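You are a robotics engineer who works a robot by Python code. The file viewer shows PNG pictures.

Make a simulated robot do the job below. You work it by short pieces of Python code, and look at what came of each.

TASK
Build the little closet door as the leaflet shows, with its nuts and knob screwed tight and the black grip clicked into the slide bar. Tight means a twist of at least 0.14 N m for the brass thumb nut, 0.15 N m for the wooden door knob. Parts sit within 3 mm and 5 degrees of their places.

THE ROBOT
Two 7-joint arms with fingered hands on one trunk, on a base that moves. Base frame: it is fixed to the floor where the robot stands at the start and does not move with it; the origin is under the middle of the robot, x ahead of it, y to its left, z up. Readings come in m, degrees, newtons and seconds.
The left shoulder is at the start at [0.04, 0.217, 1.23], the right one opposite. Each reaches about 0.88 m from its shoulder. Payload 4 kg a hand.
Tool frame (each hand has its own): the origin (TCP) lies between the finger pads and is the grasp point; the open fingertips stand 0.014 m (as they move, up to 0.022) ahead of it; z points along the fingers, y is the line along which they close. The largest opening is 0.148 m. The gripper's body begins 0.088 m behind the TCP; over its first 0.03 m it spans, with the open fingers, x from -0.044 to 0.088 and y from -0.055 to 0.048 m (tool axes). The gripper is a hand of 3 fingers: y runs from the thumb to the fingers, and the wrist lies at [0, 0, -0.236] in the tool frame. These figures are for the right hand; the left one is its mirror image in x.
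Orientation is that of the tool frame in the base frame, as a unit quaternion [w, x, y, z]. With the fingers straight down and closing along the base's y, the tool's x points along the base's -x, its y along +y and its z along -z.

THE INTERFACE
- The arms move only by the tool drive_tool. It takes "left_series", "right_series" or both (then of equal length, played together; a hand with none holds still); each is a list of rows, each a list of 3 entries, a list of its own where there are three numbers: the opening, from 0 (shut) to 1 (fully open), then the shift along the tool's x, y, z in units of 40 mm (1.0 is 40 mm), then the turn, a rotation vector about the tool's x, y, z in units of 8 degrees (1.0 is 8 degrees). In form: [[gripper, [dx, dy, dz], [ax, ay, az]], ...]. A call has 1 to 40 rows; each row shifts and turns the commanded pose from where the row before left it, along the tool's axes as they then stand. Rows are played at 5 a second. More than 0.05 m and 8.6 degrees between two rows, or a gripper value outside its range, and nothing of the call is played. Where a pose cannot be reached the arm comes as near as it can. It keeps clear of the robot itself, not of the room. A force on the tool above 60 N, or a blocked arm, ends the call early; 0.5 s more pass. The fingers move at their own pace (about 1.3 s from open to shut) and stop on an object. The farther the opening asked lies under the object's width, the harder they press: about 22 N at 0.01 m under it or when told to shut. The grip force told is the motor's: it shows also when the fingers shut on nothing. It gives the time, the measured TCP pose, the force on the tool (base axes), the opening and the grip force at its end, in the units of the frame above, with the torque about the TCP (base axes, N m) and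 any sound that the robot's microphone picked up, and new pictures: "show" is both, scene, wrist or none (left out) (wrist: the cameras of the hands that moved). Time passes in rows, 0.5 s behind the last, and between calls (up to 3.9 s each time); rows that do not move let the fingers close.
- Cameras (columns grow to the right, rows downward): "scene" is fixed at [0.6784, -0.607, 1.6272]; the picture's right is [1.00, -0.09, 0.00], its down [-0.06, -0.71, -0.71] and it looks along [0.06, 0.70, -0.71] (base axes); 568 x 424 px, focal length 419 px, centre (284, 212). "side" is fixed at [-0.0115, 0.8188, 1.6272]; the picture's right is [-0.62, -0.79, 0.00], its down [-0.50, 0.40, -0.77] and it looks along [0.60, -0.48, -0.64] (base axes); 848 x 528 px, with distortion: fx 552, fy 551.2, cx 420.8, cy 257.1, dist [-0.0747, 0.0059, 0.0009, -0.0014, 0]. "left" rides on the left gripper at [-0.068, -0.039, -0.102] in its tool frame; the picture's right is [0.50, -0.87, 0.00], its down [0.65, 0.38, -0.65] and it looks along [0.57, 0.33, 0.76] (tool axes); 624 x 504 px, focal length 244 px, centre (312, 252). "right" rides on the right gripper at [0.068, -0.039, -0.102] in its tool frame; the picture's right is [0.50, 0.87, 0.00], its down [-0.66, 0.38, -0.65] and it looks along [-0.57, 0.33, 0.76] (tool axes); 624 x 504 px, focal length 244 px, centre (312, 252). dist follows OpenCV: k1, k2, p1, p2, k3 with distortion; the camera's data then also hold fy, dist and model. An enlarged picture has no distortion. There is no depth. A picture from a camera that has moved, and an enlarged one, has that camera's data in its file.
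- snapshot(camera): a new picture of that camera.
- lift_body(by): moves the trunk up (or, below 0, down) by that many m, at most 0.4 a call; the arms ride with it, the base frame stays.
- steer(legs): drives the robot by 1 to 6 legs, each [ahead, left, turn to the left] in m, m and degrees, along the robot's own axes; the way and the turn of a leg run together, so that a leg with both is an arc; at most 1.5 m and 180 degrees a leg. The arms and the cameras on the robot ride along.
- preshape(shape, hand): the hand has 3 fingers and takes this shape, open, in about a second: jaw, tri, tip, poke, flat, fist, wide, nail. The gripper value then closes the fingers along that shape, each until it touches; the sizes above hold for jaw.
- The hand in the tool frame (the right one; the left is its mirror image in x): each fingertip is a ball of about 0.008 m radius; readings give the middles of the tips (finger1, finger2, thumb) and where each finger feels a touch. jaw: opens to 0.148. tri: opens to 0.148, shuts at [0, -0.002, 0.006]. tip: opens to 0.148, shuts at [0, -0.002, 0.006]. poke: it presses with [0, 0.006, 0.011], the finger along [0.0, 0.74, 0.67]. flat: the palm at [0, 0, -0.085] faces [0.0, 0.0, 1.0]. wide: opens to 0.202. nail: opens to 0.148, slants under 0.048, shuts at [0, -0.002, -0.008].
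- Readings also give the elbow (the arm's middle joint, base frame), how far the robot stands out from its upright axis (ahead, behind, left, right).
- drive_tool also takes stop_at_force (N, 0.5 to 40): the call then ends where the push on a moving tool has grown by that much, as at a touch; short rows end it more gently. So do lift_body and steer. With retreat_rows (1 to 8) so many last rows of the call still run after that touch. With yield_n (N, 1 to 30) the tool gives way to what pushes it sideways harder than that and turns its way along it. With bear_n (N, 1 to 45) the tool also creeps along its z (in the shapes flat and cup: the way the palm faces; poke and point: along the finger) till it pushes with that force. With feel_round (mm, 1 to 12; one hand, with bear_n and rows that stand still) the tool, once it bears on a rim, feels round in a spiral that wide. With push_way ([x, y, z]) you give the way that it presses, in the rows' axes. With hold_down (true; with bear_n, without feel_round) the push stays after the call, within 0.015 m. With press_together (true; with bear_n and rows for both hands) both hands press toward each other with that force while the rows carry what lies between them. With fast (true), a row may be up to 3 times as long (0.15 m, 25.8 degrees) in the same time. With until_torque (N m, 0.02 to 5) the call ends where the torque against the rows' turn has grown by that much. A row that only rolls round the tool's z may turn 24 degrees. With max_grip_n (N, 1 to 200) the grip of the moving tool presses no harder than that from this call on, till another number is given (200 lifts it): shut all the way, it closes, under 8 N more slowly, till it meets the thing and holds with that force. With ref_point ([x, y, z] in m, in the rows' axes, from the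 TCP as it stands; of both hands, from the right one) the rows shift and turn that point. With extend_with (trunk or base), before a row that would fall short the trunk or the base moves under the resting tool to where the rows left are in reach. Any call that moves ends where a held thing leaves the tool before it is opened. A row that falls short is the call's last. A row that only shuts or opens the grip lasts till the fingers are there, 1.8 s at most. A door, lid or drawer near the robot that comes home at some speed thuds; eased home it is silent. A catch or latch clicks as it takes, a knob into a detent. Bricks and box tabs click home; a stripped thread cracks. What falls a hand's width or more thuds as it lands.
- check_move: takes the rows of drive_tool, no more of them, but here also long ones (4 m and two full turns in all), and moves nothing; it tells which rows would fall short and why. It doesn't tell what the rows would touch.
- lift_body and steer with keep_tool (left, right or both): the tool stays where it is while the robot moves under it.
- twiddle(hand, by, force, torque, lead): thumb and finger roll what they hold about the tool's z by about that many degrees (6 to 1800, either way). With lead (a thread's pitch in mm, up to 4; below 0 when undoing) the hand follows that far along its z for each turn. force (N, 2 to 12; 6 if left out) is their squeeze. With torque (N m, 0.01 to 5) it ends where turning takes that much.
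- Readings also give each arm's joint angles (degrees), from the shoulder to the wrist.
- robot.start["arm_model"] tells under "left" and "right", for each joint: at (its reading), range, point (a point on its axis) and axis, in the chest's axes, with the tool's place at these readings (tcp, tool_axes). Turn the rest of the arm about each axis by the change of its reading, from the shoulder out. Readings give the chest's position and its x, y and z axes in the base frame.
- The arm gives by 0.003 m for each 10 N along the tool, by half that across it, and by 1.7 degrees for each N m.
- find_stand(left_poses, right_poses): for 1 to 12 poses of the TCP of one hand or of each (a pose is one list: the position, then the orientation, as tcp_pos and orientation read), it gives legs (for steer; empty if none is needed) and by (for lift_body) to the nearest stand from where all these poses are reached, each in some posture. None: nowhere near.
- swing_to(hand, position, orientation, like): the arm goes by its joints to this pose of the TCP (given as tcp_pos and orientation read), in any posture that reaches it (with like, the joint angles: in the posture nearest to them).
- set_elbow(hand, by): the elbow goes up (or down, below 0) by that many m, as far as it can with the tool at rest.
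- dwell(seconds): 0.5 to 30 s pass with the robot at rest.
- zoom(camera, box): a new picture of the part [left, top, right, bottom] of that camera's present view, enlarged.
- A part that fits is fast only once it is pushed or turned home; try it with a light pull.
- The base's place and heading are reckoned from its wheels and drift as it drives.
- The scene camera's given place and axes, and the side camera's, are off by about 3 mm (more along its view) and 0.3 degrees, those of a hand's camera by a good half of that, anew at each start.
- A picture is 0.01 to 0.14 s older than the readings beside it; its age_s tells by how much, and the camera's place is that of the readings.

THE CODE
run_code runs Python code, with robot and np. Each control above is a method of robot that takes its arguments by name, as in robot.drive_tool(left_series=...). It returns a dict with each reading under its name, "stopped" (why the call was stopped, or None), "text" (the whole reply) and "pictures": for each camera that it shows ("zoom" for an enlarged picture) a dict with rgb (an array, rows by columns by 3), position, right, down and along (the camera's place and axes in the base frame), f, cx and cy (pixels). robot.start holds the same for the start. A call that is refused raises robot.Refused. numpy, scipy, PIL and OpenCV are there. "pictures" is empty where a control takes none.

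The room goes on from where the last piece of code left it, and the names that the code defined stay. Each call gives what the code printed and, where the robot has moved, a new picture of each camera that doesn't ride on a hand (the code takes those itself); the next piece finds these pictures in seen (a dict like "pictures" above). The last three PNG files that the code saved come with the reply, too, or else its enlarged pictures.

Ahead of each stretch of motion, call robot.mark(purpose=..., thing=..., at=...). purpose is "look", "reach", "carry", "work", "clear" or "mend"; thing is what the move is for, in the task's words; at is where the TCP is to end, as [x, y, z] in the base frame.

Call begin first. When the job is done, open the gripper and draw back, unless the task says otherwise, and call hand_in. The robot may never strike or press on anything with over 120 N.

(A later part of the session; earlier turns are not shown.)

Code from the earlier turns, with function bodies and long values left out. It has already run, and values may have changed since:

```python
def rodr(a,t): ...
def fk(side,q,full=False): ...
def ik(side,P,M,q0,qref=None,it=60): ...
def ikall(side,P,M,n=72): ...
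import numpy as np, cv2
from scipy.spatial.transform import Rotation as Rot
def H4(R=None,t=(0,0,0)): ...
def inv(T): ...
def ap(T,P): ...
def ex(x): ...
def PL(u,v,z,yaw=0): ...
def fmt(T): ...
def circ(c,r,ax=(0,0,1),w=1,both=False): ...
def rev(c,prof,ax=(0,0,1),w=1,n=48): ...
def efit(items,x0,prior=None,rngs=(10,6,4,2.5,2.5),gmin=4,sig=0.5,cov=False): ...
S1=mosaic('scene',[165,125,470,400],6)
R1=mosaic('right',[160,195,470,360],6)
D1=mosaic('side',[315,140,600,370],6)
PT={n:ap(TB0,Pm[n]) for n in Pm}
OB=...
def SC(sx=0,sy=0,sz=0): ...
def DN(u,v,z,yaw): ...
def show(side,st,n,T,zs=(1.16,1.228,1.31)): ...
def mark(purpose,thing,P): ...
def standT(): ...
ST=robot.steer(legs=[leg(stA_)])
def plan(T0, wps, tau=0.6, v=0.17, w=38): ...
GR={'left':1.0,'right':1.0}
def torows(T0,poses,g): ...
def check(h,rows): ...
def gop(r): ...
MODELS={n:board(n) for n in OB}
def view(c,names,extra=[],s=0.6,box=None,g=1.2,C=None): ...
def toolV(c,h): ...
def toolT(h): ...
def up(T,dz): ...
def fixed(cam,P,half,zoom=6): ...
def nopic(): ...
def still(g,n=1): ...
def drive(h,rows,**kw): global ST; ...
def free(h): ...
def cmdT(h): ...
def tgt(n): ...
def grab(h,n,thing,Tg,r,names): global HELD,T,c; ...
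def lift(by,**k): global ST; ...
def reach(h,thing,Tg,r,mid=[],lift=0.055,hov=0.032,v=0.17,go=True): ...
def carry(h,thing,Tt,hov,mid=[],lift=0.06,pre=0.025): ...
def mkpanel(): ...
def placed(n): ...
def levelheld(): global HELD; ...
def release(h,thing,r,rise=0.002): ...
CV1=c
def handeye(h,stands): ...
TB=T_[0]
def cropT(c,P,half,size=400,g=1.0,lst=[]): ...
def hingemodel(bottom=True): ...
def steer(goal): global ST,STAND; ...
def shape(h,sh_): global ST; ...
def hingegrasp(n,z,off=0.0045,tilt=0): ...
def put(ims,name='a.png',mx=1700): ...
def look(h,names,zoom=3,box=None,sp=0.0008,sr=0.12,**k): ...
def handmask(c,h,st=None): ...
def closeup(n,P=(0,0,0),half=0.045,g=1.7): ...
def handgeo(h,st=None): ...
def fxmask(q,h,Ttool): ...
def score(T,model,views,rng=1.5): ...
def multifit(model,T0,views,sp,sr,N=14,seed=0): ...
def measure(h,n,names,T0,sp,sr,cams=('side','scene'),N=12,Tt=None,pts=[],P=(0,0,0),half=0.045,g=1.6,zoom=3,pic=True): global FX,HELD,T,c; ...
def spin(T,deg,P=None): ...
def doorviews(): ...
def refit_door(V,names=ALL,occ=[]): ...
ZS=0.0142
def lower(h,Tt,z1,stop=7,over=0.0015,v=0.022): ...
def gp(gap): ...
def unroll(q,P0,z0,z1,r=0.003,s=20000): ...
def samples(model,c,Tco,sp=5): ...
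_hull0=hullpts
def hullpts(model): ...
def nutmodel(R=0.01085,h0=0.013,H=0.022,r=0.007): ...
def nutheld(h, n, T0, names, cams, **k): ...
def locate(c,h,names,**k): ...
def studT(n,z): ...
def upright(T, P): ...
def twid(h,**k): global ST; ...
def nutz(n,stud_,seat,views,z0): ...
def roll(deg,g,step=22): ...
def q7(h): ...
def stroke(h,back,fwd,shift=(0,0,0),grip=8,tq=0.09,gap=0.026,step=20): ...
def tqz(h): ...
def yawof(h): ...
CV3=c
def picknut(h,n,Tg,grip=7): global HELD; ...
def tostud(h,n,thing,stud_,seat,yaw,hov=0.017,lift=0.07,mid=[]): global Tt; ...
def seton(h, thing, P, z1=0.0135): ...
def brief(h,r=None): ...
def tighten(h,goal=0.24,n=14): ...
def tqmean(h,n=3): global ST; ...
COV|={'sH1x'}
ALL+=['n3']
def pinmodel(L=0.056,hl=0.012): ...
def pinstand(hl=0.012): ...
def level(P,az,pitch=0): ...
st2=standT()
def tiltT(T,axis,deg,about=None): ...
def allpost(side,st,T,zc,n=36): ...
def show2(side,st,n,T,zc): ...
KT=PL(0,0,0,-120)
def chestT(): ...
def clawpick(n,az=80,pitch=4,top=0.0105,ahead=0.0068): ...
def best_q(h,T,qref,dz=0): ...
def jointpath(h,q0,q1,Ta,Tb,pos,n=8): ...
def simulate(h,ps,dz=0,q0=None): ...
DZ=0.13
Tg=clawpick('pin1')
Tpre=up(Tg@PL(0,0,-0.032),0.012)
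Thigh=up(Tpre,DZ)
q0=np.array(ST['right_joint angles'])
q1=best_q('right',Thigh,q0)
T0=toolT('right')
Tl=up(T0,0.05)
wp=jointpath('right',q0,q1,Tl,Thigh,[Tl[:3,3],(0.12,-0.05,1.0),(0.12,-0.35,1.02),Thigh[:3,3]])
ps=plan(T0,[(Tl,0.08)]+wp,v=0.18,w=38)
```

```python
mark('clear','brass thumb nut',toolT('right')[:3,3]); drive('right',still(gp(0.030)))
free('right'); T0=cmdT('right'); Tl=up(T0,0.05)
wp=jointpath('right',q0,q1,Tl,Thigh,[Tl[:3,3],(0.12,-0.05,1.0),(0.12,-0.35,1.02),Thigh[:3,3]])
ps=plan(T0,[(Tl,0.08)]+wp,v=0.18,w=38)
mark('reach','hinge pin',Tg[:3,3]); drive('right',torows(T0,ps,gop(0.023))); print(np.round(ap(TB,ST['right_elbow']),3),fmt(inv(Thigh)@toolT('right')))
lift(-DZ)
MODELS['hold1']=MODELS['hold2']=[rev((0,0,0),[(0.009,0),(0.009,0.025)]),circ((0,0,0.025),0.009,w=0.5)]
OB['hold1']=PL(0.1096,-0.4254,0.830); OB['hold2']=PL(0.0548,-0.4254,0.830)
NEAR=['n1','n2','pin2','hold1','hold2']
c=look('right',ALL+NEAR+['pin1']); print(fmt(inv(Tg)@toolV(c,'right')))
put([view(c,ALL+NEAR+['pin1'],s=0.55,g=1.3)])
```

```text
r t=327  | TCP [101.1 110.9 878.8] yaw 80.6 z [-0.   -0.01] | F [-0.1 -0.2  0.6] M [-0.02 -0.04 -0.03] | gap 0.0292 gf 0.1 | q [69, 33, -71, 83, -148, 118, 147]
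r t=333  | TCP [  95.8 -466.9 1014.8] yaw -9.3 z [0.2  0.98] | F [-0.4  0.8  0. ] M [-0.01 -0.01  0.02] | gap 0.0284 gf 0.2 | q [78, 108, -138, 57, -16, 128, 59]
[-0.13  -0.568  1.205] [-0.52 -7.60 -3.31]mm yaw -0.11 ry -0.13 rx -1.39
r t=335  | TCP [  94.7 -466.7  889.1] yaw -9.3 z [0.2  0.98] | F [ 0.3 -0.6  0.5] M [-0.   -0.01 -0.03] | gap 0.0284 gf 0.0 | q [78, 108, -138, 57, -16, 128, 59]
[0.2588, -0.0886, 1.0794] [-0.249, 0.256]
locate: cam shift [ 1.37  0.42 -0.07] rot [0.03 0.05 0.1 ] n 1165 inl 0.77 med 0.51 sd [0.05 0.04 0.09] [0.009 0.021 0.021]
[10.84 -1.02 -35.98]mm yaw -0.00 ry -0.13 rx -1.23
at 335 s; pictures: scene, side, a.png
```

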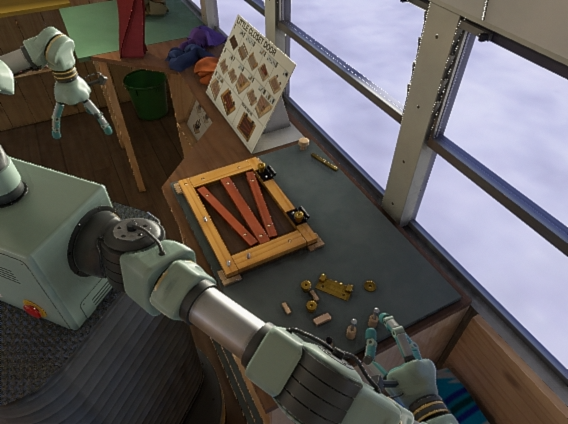

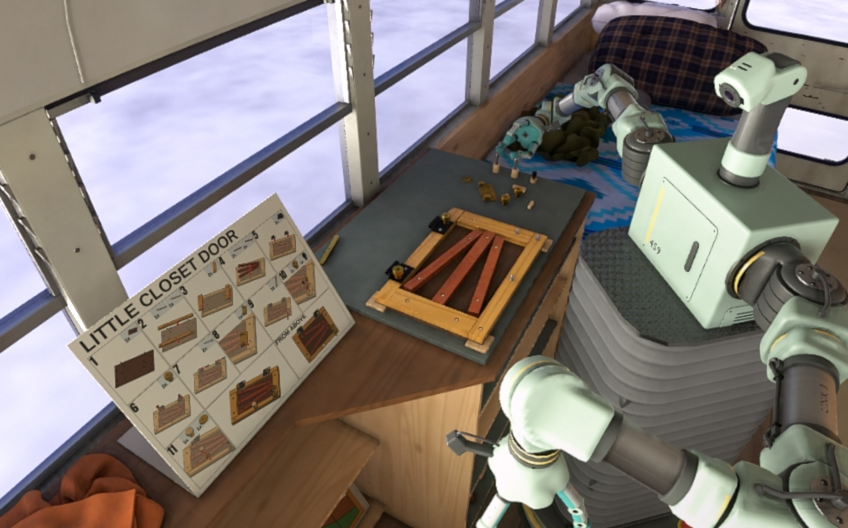

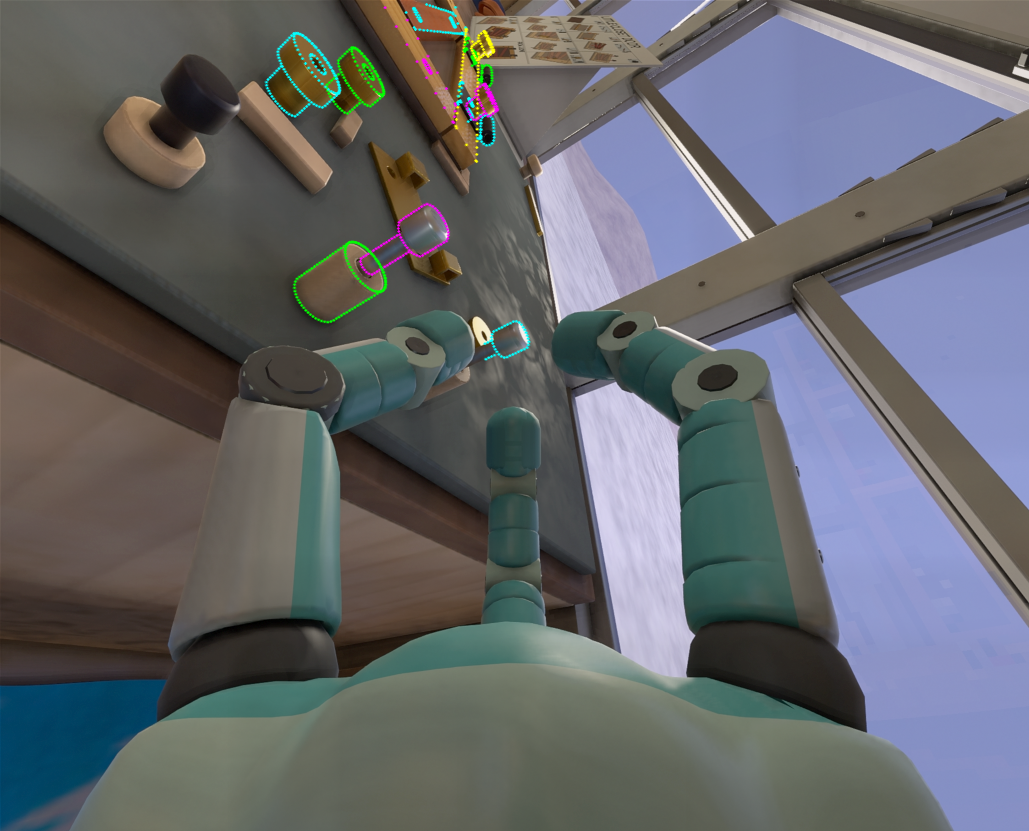

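```python
import inspect
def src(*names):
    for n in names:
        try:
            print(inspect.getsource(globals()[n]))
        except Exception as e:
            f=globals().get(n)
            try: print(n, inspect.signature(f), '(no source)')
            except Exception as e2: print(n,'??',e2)
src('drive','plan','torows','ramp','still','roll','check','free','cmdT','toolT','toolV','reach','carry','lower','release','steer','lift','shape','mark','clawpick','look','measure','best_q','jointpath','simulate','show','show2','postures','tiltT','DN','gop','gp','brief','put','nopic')
nopic()
```

```text
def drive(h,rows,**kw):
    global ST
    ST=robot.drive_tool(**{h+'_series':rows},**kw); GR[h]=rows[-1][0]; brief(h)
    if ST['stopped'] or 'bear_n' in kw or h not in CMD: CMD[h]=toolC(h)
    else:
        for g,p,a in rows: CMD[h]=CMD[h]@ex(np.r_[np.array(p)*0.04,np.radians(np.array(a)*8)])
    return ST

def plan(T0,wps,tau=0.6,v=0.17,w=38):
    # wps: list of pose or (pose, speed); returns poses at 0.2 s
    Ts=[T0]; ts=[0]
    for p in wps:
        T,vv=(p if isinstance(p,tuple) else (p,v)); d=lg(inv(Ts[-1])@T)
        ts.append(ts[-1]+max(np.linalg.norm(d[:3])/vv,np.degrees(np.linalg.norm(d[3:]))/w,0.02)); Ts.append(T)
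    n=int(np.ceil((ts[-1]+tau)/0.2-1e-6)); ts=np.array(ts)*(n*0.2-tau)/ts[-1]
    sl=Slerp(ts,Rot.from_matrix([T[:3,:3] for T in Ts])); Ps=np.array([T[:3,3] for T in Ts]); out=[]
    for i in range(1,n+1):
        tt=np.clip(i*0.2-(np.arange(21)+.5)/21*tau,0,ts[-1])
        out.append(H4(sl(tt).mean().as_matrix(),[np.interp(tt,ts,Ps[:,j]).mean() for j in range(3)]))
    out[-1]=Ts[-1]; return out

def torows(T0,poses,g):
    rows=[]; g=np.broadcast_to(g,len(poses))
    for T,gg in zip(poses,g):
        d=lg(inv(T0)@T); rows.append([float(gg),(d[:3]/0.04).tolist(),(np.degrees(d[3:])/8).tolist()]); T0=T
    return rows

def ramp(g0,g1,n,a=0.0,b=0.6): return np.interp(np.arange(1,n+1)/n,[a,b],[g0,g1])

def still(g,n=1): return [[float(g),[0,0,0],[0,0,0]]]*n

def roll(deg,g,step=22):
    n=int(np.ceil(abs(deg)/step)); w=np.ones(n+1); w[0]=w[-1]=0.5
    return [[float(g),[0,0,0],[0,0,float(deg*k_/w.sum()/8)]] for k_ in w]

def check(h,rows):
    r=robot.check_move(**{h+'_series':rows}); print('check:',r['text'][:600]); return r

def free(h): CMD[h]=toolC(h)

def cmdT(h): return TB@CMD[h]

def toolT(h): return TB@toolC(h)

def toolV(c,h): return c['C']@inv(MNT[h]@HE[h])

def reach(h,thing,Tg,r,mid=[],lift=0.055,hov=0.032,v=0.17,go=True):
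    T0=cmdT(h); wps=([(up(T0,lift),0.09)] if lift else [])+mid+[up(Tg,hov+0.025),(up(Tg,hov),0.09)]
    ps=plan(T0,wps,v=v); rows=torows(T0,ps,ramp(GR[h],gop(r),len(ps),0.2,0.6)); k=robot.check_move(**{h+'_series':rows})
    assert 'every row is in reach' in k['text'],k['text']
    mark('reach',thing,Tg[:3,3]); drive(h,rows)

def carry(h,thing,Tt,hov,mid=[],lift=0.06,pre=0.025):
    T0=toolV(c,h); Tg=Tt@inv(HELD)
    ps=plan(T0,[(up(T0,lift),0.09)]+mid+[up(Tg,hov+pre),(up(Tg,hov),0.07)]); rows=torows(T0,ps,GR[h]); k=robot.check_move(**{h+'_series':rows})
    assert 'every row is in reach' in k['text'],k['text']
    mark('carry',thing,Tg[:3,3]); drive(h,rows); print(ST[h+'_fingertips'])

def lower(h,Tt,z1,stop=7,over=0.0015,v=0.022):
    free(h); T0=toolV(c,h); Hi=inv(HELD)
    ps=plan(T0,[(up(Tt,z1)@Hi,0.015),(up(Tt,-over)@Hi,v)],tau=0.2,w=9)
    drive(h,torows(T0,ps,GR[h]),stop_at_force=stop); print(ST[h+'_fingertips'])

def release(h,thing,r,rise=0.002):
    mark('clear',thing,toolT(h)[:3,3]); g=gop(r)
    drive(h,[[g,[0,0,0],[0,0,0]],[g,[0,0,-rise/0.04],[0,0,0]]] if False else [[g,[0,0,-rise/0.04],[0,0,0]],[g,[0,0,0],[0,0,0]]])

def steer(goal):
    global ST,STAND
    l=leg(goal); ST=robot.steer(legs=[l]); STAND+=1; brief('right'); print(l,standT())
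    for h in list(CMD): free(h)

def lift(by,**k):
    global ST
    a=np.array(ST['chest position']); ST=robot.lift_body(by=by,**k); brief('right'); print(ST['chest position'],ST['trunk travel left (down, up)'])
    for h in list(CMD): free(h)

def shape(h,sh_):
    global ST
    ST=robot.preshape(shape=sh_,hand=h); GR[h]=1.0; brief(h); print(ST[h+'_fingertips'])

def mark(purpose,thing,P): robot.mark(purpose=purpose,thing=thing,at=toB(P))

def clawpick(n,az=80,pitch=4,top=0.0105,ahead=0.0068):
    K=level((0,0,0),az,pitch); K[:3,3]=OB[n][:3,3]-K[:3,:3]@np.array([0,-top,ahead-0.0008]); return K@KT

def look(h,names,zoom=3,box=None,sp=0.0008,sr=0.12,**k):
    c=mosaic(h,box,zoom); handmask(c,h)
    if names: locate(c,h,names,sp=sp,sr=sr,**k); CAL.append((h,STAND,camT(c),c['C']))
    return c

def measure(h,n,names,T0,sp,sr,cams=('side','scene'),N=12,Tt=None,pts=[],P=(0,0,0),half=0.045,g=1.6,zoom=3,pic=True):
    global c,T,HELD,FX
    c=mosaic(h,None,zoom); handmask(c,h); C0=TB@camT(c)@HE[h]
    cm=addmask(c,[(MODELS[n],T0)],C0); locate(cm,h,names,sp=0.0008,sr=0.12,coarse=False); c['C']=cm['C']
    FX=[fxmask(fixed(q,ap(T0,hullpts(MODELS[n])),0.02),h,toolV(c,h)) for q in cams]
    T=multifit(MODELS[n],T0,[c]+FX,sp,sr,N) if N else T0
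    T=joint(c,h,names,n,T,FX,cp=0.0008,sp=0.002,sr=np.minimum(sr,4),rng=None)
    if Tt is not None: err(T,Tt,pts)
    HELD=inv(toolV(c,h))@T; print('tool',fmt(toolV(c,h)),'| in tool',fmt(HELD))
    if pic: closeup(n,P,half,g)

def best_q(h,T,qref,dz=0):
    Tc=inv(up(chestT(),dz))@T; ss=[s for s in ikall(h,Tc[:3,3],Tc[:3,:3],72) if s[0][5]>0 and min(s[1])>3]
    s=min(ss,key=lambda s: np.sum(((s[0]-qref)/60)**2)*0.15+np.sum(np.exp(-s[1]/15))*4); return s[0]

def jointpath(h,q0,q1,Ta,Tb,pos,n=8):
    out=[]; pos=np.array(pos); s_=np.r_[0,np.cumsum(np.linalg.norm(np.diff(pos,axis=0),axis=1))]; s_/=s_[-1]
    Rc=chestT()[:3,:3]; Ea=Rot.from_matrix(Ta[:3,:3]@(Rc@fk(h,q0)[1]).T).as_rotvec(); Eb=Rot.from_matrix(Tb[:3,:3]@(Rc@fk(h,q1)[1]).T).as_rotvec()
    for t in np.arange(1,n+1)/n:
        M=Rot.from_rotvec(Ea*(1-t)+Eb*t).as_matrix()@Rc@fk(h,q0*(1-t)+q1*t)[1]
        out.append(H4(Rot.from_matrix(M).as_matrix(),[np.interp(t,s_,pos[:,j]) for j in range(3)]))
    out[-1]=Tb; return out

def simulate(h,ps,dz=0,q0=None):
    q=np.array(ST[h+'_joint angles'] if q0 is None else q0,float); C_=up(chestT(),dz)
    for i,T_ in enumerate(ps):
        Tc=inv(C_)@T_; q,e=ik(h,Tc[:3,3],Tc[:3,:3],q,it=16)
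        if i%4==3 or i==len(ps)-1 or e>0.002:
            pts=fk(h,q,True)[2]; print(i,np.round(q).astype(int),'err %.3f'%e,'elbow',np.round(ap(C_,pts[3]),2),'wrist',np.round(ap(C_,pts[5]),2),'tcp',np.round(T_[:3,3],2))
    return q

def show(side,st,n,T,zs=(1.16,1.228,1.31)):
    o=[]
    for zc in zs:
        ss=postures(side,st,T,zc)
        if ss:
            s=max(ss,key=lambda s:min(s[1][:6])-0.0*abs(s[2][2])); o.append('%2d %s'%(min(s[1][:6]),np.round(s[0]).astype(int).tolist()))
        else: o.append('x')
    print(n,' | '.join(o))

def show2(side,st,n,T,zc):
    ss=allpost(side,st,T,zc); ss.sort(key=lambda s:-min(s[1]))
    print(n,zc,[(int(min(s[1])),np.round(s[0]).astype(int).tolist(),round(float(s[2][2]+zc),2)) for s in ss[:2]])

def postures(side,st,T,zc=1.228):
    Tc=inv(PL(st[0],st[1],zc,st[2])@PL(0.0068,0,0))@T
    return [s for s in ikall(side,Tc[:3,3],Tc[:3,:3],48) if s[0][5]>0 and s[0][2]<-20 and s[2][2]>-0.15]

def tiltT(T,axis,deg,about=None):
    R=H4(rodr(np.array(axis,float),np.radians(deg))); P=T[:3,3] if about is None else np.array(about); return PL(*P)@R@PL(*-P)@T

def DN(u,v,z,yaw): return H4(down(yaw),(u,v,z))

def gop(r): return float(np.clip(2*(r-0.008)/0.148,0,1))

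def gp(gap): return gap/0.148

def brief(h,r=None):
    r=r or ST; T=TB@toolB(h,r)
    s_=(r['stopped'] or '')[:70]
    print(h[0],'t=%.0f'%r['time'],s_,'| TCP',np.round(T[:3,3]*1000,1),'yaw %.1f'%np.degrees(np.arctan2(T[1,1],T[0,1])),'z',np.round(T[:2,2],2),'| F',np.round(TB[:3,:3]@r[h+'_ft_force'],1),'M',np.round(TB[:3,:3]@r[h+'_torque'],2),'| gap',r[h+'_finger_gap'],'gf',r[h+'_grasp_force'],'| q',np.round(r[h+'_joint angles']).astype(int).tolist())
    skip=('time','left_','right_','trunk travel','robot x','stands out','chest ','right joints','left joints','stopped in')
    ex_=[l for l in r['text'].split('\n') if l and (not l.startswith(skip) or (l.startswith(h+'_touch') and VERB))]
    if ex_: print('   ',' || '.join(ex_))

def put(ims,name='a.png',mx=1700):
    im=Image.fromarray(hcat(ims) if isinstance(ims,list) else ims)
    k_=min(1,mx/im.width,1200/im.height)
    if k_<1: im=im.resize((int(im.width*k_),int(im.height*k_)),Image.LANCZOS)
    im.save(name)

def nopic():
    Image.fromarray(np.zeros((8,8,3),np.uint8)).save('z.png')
at 335 s; pictures: z.png
```

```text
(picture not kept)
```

```python
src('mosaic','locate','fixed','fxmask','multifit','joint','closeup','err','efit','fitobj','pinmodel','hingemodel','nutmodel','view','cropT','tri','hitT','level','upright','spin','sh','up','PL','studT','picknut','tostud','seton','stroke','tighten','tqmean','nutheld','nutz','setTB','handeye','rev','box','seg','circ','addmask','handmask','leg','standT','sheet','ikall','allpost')
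print(fmt(KT)); print(KT.round(4))
nopic()
```

```text
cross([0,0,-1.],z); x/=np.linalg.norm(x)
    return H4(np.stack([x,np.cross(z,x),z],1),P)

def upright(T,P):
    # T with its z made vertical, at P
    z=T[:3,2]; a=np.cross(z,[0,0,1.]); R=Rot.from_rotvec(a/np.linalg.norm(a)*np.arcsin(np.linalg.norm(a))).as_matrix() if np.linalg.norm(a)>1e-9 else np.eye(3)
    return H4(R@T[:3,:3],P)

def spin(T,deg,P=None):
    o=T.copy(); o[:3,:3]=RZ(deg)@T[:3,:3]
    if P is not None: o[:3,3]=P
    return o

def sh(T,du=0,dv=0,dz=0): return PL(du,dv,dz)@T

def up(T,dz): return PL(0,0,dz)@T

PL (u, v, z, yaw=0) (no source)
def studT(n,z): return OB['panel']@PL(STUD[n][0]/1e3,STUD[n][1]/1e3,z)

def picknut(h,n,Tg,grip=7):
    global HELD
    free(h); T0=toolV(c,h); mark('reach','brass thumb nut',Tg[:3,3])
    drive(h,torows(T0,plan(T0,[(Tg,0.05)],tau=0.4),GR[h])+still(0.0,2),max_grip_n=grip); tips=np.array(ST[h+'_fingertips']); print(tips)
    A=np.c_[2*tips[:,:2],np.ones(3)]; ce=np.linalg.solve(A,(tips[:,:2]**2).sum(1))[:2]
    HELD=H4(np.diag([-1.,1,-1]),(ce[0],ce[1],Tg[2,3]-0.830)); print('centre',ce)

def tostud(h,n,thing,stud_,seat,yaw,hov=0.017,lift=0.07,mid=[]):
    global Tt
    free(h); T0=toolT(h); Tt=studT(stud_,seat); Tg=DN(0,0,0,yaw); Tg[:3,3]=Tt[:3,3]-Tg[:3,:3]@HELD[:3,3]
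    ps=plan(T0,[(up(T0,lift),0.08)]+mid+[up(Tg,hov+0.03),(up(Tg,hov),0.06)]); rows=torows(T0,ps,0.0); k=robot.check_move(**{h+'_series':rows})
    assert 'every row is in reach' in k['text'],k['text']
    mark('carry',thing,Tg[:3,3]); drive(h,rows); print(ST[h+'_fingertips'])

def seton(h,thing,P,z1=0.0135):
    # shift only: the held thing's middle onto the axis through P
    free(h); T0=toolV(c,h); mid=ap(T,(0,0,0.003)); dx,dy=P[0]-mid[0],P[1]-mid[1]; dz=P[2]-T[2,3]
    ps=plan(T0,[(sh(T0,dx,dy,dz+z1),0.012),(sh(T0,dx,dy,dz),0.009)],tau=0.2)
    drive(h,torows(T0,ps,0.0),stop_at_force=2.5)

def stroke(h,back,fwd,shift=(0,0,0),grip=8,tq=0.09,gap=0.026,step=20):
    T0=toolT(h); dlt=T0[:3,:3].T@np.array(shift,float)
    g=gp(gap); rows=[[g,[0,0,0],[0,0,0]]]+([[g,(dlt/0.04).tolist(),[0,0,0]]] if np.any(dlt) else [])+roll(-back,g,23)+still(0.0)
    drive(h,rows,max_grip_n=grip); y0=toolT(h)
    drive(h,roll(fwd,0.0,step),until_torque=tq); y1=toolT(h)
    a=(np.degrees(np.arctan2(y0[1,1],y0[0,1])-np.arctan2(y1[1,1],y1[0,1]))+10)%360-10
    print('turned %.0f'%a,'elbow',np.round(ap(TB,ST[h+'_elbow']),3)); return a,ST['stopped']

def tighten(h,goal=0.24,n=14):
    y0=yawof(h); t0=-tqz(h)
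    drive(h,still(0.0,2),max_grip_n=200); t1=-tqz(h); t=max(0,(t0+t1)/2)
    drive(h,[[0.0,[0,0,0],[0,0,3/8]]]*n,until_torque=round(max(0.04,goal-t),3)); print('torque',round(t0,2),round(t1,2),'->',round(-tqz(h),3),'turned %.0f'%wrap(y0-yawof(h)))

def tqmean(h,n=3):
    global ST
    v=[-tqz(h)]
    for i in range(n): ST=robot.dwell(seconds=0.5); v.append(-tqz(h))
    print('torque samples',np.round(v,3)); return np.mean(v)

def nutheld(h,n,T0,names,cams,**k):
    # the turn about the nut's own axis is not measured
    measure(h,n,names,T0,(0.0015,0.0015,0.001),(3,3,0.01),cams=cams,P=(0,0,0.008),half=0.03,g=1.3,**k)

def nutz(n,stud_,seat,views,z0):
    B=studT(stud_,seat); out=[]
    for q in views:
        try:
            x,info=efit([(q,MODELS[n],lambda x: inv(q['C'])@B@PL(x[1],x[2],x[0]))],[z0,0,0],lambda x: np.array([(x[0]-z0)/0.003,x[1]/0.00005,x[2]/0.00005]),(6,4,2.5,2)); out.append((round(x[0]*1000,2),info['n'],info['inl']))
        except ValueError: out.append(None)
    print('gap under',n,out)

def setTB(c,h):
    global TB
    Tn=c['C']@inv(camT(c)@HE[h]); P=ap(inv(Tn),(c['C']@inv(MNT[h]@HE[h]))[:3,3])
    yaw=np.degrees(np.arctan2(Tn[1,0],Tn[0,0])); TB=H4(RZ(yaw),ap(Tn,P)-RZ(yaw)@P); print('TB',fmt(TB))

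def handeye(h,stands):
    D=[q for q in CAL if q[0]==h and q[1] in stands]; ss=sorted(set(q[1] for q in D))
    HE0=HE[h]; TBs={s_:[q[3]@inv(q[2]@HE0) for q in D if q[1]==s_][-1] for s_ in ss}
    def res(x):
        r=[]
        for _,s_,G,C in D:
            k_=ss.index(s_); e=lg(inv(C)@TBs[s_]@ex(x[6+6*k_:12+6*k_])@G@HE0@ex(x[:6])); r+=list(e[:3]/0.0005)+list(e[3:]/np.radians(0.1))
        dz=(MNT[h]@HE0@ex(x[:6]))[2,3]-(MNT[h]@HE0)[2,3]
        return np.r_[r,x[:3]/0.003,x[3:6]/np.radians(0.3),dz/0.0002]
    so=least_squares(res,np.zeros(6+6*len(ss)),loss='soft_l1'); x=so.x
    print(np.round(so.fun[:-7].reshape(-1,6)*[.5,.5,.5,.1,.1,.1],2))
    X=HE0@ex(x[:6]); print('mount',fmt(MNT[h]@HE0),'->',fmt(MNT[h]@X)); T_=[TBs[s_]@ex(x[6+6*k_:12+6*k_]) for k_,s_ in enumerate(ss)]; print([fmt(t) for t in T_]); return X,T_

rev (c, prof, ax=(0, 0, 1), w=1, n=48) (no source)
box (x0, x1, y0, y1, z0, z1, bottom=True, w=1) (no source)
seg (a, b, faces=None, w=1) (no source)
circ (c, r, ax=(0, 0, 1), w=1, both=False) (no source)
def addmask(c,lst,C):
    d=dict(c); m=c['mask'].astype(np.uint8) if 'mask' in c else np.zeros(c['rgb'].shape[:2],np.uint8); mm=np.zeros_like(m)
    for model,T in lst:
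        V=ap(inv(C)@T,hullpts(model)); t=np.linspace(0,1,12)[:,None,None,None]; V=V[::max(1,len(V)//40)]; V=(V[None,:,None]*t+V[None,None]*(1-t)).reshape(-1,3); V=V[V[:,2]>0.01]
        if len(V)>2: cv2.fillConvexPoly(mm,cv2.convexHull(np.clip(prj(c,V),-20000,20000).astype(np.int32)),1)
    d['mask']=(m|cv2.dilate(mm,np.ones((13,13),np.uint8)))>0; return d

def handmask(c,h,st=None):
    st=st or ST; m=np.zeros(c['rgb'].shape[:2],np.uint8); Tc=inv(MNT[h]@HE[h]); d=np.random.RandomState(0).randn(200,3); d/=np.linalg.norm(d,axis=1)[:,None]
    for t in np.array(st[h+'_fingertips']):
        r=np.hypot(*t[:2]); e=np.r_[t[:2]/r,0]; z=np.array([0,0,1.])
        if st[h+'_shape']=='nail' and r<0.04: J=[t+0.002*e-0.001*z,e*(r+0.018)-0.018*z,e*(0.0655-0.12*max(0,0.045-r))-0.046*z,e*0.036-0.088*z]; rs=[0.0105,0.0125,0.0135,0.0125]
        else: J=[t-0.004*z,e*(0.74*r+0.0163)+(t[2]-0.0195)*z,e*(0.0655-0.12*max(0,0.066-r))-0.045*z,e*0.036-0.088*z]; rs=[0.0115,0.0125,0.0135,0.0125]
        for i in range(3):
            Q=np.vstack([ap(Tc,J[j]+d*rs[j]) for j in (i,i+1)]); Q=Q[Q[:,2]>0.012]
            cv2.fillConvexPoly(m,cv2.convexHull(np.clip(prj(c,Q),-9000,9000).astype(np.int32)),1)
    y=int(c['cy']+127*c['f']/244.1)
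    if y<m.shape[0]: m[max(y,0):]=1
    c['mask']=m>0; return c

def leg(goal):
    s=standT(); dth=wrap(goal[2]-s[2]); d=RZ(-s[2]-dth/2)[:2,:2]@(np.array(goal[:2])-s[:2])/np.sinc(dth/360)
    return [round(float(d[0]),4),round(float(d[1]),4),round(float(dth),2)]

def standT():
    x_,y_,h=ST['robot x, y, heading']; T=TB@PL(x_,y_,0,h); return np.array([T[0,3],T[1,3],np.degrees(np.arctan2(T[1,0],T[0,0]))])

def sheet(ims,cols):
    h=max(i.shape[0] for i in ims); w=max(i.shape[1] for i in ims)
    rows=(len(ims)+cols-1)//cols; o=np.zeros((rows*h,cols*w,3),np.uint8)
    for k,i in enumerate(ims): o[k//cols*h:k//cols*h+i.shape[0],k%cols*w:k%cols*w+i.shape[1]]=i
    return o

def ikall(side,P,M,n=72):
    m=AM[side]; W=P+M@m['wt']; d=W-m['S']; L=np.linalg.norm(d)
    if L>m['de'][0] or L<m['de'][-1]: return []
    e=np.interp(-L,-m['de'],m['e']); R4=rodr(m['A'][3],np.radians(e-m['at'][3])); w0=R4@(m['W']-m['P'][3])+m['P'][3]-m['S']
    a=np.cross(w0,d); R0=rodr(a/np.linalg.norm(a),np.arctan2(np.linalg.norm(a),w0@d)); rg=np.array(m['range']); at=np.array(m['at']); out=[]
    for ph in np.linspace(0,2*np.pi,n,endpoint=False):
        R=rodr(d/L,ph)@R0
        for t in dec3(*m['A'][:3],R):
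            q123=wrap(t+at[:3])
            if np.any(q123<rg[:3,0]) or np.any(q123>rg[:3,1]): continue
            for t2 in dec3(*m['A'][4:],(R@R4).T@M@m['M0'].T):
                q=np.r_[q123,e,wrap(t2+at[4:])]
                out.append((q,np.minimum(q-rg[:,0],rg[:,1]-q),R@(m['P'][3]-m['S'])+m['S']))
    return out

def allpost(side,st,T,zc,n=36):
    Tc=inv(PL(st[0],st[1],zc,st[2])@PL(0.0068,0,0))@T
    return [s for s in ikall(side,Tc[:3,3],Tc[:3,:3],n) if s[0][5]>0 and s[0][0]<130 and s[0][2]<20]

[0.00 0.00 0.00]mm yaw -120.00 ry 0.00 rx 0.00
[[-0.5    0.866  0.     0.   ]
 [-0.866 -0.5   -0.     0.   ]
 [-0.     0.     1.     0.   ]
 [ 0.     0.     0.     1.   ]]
at 335 s; pictures: z.png
```

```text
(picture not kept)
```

```python
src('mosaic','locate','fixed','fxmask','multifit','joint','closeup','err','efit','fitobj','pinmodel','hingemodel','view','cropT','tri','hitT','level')
nopic()
```

```text
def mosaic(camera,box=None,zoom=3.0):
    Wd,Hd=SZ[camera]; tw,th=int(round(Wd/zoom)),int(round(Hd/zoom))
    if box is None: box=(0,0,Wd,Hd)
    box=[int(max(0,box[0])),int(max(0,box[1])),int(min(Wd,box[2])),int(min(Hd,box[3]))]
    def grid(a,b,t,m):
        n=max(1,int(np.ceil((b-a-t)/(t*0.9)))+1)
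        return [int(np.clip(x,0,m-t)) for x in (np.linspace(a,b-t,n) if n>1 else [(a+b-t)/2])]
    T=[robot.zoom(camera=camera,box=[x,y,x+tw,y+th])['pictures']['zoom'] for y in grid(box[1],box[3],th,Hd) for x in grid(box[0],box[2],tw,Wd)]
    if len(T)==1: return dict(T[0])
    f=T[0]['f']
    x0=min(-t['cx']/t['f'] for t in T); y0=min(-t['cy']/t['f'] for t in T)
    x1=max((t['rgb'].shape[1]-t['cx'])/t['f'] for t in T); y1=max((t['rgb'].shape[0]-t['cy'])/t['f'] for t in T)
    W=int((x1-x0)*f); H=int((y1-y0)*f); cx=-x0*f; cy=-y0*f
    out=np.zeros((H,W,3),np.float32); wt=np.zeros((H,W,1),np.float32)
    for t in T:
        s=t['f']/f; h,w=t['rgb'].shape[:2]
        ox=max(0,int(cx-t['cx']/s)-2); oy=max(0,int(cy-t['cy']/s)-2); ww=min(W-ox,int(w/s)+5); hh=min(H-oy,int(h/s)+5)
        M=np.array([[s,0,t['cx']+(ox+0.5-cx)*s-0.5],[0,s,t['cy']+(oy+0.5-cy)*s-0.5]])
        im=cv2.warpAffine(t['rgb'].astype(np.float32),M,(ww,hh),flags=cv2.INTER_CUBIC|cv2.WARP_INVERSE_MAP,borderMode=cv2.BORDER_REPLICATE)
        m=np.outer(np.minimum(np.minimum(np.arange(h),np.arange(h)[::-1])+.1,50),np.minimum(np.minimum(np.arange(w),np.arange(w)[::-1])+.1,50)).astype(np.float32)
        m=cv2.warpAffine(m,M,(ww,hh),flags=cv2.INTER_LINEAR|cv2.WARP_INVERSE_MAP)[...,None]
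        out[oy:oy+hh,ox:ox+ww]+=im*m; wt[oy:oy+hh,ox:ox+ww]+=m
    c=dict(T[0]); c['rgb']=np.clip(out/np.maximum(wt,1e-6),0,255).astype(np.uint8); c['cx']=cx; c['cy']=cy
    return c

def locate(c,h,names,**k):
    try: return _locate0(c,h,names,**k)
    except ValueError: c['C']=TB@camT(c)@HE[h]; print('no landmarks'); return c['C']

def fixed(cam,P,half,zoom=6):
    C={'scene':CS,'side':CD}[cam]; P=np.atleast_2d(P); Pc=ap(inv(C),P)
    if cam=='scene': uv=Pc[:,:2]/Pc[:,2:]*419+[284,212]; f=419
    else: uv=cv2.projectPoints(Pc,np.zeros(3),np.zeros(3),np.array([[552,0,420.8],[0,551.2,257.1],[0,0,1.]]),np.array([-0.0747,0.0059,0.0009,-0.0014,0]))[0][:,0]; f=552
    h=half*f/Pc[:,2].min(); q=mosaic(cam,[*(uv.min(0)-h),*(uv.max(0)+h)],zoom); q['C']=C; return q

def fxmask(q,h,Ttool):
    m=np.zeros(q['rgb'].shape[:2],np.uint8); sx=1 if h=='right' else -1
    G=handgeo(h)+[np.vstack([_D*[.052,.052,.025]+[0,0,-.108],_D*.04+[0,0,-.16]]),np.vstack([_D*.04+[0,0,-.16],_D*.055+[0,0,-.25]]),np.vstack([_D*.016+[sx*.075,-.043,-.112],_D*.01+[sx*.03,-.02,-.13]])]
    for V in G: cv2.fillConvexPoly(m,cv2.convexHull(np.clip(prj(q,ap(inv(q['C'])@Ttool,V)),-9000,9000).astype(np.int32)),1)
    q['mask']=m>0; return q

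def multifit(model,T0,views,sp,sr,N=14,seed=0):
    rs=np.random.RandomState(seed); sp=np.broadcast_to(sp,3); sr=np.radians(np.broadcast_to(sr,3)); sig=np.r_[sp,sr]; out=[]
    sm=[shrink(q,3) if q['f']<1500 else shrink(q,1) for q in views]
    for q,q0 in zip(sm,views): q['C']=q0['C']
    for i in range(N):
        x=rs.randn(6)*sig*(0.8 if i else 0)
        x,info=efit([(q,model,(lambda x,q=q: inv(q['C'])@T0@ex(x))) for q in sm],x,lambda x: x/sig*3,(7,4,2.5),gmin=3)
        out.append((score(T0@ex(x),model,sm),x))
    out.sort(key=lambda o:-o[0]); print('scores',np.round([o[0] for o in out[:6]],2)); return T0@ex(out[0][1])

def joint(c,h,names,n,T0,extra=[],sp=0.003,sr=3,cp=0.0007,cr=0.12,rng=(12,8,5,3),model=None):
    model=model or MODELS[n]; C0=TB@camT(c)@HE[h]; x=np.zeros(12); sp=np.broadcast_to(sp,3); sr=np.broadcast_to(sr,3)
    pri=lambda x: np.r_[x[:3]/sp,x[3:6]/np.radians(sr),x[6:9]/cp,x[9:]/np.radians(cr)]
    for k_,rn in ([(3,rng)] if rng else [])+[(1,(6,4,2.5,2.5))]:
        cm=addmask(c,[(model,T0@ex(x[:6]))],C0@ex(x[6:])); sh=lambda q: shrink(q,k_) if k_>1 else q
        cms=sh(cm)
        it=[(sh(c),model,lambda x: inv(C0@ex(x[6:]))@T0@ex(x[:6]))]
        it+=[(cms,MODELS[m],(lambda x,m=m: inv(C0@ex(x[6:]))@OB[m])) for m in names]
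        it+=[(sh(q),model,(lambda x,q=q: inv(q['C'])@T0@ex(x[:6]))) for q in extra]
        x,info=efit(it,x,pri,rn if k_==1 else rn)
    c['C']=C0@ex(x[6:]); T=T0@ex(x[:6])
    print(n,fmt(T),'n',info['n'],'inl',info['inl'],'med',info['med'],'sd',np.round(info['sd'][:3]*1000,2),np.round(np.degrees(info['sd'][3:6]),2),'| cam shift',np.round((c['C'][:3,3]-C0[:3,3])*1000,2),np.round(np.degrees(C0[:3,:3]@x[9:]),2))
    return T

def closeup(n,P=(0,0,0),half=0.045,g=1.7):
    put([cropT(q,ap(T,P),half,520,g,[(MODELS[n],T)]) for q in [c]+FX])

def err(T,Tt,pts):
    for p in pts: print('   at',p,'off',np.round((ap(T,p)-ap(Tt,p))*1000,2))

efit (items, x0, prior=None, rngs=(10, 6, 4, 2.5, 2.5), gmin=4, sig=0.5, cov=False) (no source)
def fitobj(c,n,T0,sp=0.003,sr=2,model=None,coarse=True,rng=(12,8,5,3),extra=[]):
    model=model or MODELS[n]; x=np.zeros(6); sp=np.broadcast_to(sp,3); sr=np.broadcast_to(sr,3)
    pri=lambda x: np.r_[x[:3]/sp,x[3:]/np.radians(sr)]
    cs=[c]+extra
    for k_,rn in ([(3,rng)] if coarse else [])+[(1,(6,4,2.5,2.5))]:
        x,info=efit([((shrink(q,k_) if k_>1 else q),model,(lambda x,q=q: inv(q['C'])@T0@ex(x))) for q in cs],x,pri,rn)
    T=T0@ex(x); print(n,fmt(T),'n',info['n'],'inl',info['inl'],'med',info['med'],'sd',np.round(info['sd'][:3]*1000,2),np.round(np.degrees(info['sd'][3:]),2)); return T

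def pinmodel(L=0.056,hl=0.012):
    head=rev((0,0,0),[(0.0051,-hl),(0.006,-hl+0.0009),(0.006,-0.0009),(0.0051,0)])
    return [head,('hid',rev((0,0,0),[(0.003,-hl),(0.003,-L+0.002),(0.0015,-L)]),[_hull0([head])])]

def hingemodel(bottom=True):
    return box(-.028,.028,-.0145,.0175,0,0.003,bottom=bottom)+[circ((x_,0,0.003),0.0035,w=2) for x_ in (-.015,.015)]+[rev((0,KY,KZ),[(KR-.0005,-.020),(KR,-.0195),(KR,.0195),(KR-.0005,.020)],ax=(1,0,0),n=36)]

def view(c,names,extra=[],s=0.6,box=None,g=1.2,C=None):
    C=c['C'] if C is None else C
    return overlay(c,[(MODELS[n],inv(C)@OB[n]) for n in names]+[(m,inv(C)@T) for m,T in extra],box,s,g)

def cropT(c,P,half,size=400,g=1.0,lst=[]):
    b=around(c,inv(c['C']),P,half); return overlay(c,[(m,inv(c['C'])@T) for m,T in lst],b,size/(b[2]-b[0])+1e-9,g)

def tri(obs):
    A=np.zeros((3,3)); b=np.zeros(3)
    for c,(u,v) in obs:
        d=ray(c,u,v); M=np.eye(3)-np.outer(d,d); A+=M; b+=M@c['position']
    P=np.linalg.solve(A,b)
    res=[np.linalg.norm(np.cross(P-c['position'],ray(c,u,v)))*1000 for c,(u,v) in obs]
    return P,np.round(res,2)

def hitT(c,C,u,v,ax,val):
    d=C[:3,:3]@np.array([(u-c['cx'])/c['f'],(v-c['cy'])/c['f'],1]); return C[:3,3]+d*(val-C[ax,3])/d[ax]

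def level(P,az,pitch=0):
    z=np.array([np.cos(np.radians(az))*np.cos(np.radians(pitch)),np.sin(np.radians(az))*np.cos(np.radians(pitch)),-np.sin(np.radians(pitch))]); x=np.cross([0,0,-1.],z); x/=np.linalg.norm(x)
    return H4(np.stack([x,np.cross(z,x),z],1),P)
at 335 s; pictures: z.png
```

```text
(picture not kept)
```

```python
print(fmt(Tg)); print(Tg.round(4)); print('pin1',fmt(OB['pin1']))
T0=toolV(c,'right'); print('tool rel',fmt(inv(Tg)@T0))
tips=np.array(ST['right_fingertips']); print(tips)
print('tips at Tg (table)',np.round(ap(Tg,tips)*1000,1))
for r in (0.023,0.0125,0.011):
    tt=tips.copy(); tt[:,:2]*=r/np.hypot(tt[:,0],tt[:,1])[:,None]
    print(r,np.round((ap(Tg,tt)-OB['pin1'][:3,3])*1000,1).tolist())
put([view(c,['pin1','pin2'],s=0.6)])
```

```text
[108.39 -432.21 876.49]mm yaw 163.11 ry -59.76 rx 97.96
[[-0.4819  0.8589  0.1732  0.1084]
 [ 0.1463 -0.116   0.9824 -0.4322]
 [ 0.8639  0.4988 -0.0698  0.8765]
 [ 0.      0.      0.      1.    ]]
pin1 [109.55 -425.60 886.55]mm yaw 0.00 ry -0.19 rx -0.22
tool rel [10.84 -1.02 -35.98]mm yaw -0.00 ry -0.13 rx -1.23
[[ 0.0183  0.0118  0.0058]
 [-0.0192  0.0116  0.0058]
 [ 0.     -0.0234  0.0057]]
tips at Tg (table) [[ 110.7 -425.2  897.8]
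 [ 128.6 -430.7  865.3]
 [  89.3 -423.9  864.4]]
0.023 [[1.2, 0.5, 12.5], [19.5, -5.2, -21.5], [-19.9, 1.7, -21.9]]
0.0125 [[0.6, -0.2, 2.0], [10.5, -3.2, -16.5], [-10.9, 0.4, -16.7]]
0.011 [[0.5, -0.3, 0.5], [9.3, -3.0, -15.8], [-9.6, 0.3, -15.9]]
at 335 s; pictures: a.png
```

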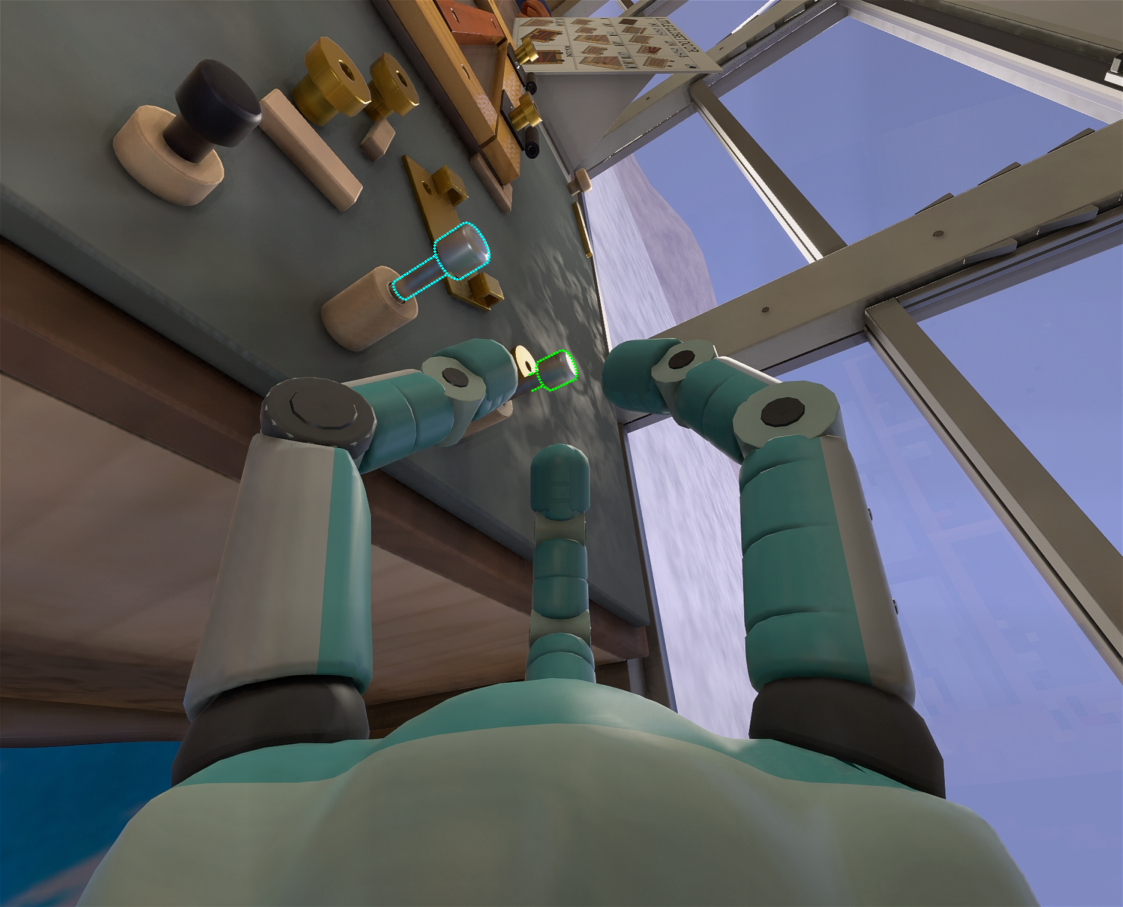

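```python
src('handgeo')
def links(h,r,nail=False,tips=None):
    out=[]; z=np.array([0,0,1.])
    for k_,a in enumerate((30,150,270)):
        e=np.array([np.cos(np.radians(a)),np.sin(np.radians(a)),0]); rr=r if np.isscalar(r) else r[k_]
        if h=='left': e[0]*=-1
        t=e*rr+0.0057*z
        if nail: t=e*rr-0.008*z; J=[t,e*(rr+0.018)-0.018*z,e*(0.0655-0.12*max(0,0.045-rr))-0.046*z,e*0.036-0.088*z]; rs=[0.008,0.0105,0.012,0.012]
        else: J=[t,e*(0.74*rr+0.0163)+(t[2]-0.0195)*z,e*(0.0655-0.12*max(0,0.066-rr))-0.045*z,e*0.036-0.088*z]; rs=[0.008,0.0105,0.012,0.012]
        for i in range(3):
            for s in np.linspace(0,1,8): out.append(np.r_[J[i]*(1-s)+J[i+1]*s,rs[i]*(1-s)+rs[i+1]*s])
    return np.array(out)
def dcyl(P,cu,cv,r,z0,z1):
    a=np.hypot(P[:,0]-cu,P[:,1]-cv)-r; b=np.maximum(z0-P[:,2],P[:,2]-z1); return np.hypot(np.maximum(a,0),np.maximum(b,0))+np.minimum(np.maximum(a,b),0)
L_=links('right',0.023); P=ap(Tg,L_[:,:3])
print('mat',(P[:,2]-L_[:,3]).min()-0.83,'over mat only',(P[:,2]-L_[:,3])[P[:,1]>-0.49].min()-0.83)
print('pin2 holder',(dcyl(P,.055,-.4255,.009,.83,.855)-L_[:,3]).min(),'pin2',(dcyl(P,.055,-.4255,.006,.83,.887)-L_[:,3]).min(),'holder1',(dcyl(P,.1096,-.4256,.009,.83,.855)-L_[:,3]).min())
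nopic()
```

```text
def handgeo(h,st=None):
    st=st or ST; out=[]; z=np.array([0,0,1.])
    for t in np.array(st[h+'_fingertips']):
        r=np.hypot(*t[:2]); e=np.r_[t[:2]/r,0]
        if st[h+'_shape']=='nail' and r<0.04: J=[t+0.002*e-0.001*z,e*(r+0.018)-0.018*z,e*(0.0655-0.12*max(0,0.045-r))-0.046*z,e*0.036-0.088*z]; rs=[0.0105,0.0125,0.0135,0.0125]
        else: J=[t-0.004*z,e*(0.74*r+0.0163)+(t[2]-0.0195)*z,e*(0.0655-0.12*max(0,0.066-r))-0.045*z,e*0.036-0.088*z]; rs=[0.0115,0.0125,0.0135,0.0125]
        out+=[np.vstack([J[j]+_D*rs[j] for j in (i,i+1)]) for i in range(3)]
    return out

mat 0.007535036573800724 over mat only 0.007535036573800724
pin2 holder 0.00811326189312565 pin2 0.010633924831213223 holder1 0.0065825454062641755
at 335 s; pictures: z.png
```

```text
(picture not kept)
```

```python
VERB=True
h='right'; free(h); T0=toolV(c,h)
Tg=clawpick('pin1',top=0.0095)
mid=Tg@PL(0,0,-0.016)
ps=plan(T0,[(mid,0.05),(Tg,0.03)],tau=0.4); rows=torows(T0,ps,GR[h])+still(0.0,2)
check(h,rows)
mark('reach','hinge pin',Tg[:3,3]); drive(h,rows,max_grip_n=7); print(ST[h+'_fingertips'])
c=look(h,['pin2']+ALL); print('tool rel',fmt(inv(Tg)@toolV(c,h)))
FX=[fixed(q,OB['pin1'][:3,3],0.05) for q in ('side','scene')]
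put([cropT(q,OB['pin1'][:3,3]-[0,0,.015],0.04,520,1.5,[(MODELS['pin1'],OB['pin1'])]) for q in [c]+FX])
```

```text
check: every row is in reach
right fingertips at the last pose, as now bent (base frame): [[0.906, -0.169, 0.901], [0.925, -0.167, 0.867], [0.886, -0.176, 0.867]]
r t=339  | TCP [ 107.1 -431.9  876. ] yaw -8.2 z [0.18 0.98] | F [ 0.9  0.1 -1. ] M [-0.   -0.06 -0.02] | gap 0.0071 gf 7.1 | q [74, 107, -134, 63, -10, 118, 62]
    right_touch: [[0.0096, 0.0041, 0.0057], [-0.0049, 0.0035, 0.0067], [0.0012, -0.004, 0.0063]]
[[0.0135, 0.0079, 0.0062], [-0.0093, 0.0055, 0.0061], [0.0002, -0.0082, 0.0057]]
locate: cam shift [ 0.83 -0.62 -0.76] rot [ 0.04 -0.01  0.1 ] n 687 inl 0.7 med 0.6 sd [0.09 0.1  0.25] [0.013 0.044 0.042]
tool rel [-0.26 -0.87 1.03]mm yaw 0.02 ry -0.03 rx -0.34
at 339 s; pictures: scene, side, a.png
```

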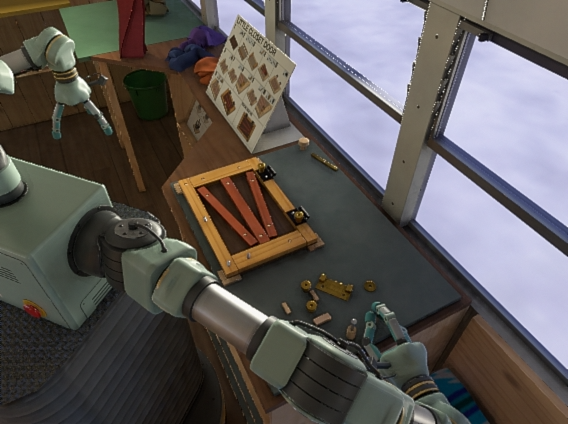

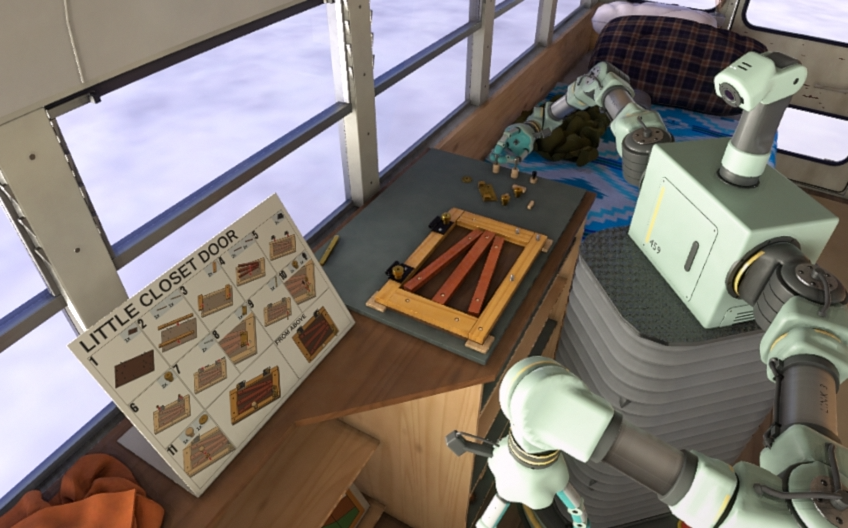

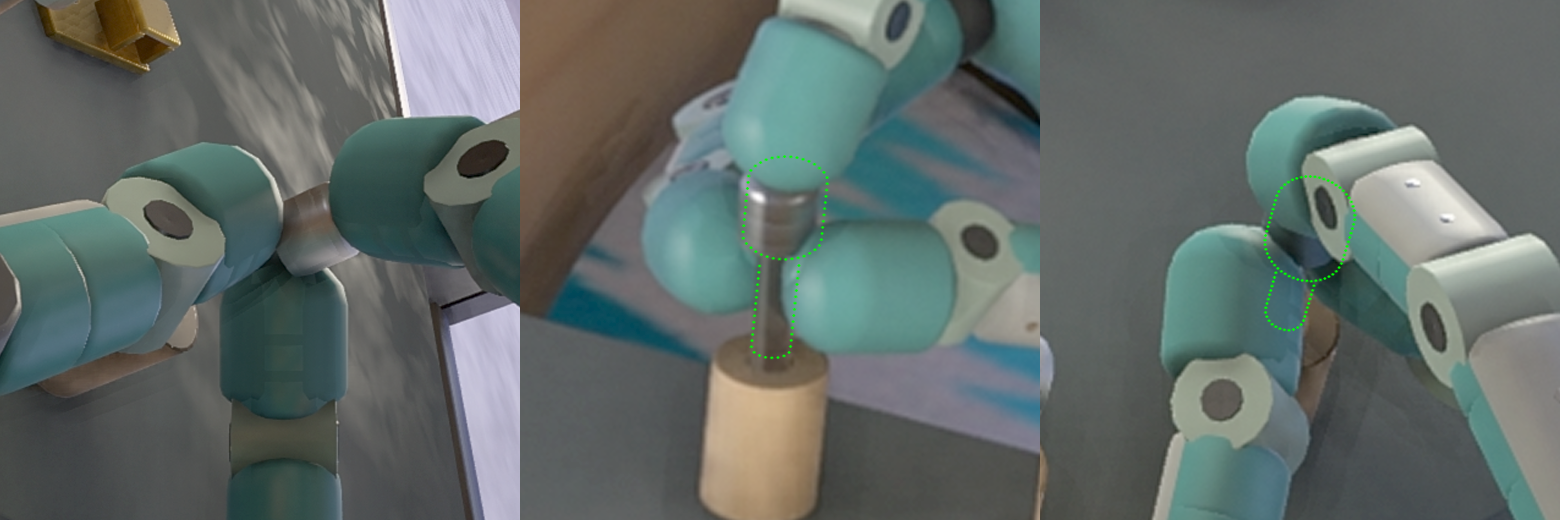

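```python
free(h); T0=toolV(c,h)
ps=plan(T0,[(up(T0,0.028),0.035),(up(T0,0.05),0.06)],tau=0.4); rows=torows(T0,ps,0.0); check(h,rows)
mark('carry','hinge pin',up(T0,0.05)[:3,3]); drive(h,rows); print(ST[h+'_fingertips'])
Tp=up(OB['pin1'],0.05); MODELS['pin']=pinmodel(0.056,0.0129)
c=look(h,['pin2']+ALL); print('tool',fmt(inv(up(T0,0.05))@toolV(c,h)))
FX=[fixed(q,Tp[:3,3]-[0,0,0.025],0.06) for q in ('side','scene')]
put([cropT(q,Tp[:3,3]-[0,0,.03],0.05,560,1.5,[(MODELS['pin'],Tp)]) for q in [c]+FX])
```

```text
check: every row is in reach
right fingertips at the last pose, as now bent (base frame): [[0.905, -0.17, 0.945], [0.914, -0.169, 0.924], [0.898, -0.173, 0.924]]
r t=341  | TCP [ 107.2 -432.1  927.1] yaw -8.0 z [0.18 0.98] | F [-0.1 -0.1  0.1] M [0.   0.03 0.  ] | gap 0.0065 gf 7.1 | q [66, 112, -118, 68, -12, 114, 71]
    right_touch: [[0.009, 0.0063, 0.0069], [-0.0041, 0.0043, 0.0069], [0.0015, -0.0042, 0.0069]]
[[0.0136, 0.0094, 0.0073], [-0.0093, 0.0055, 0.0061], [0.0002, -0.0082, 0.0057]]
locate: cam shift [ 0.96 -0.9  -0.16] rot [-0.01 -0.1   0.07] n 695 inl 0.79 med 0.39 sd [0.17 0.07 0.25] [0.016 0.037 0.036]
tool [0.47 0.09 -0.51]mm yaw 0.09 ry -0.09 rx 0.08
at 341 s; pictures: scene, side, a.png
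```

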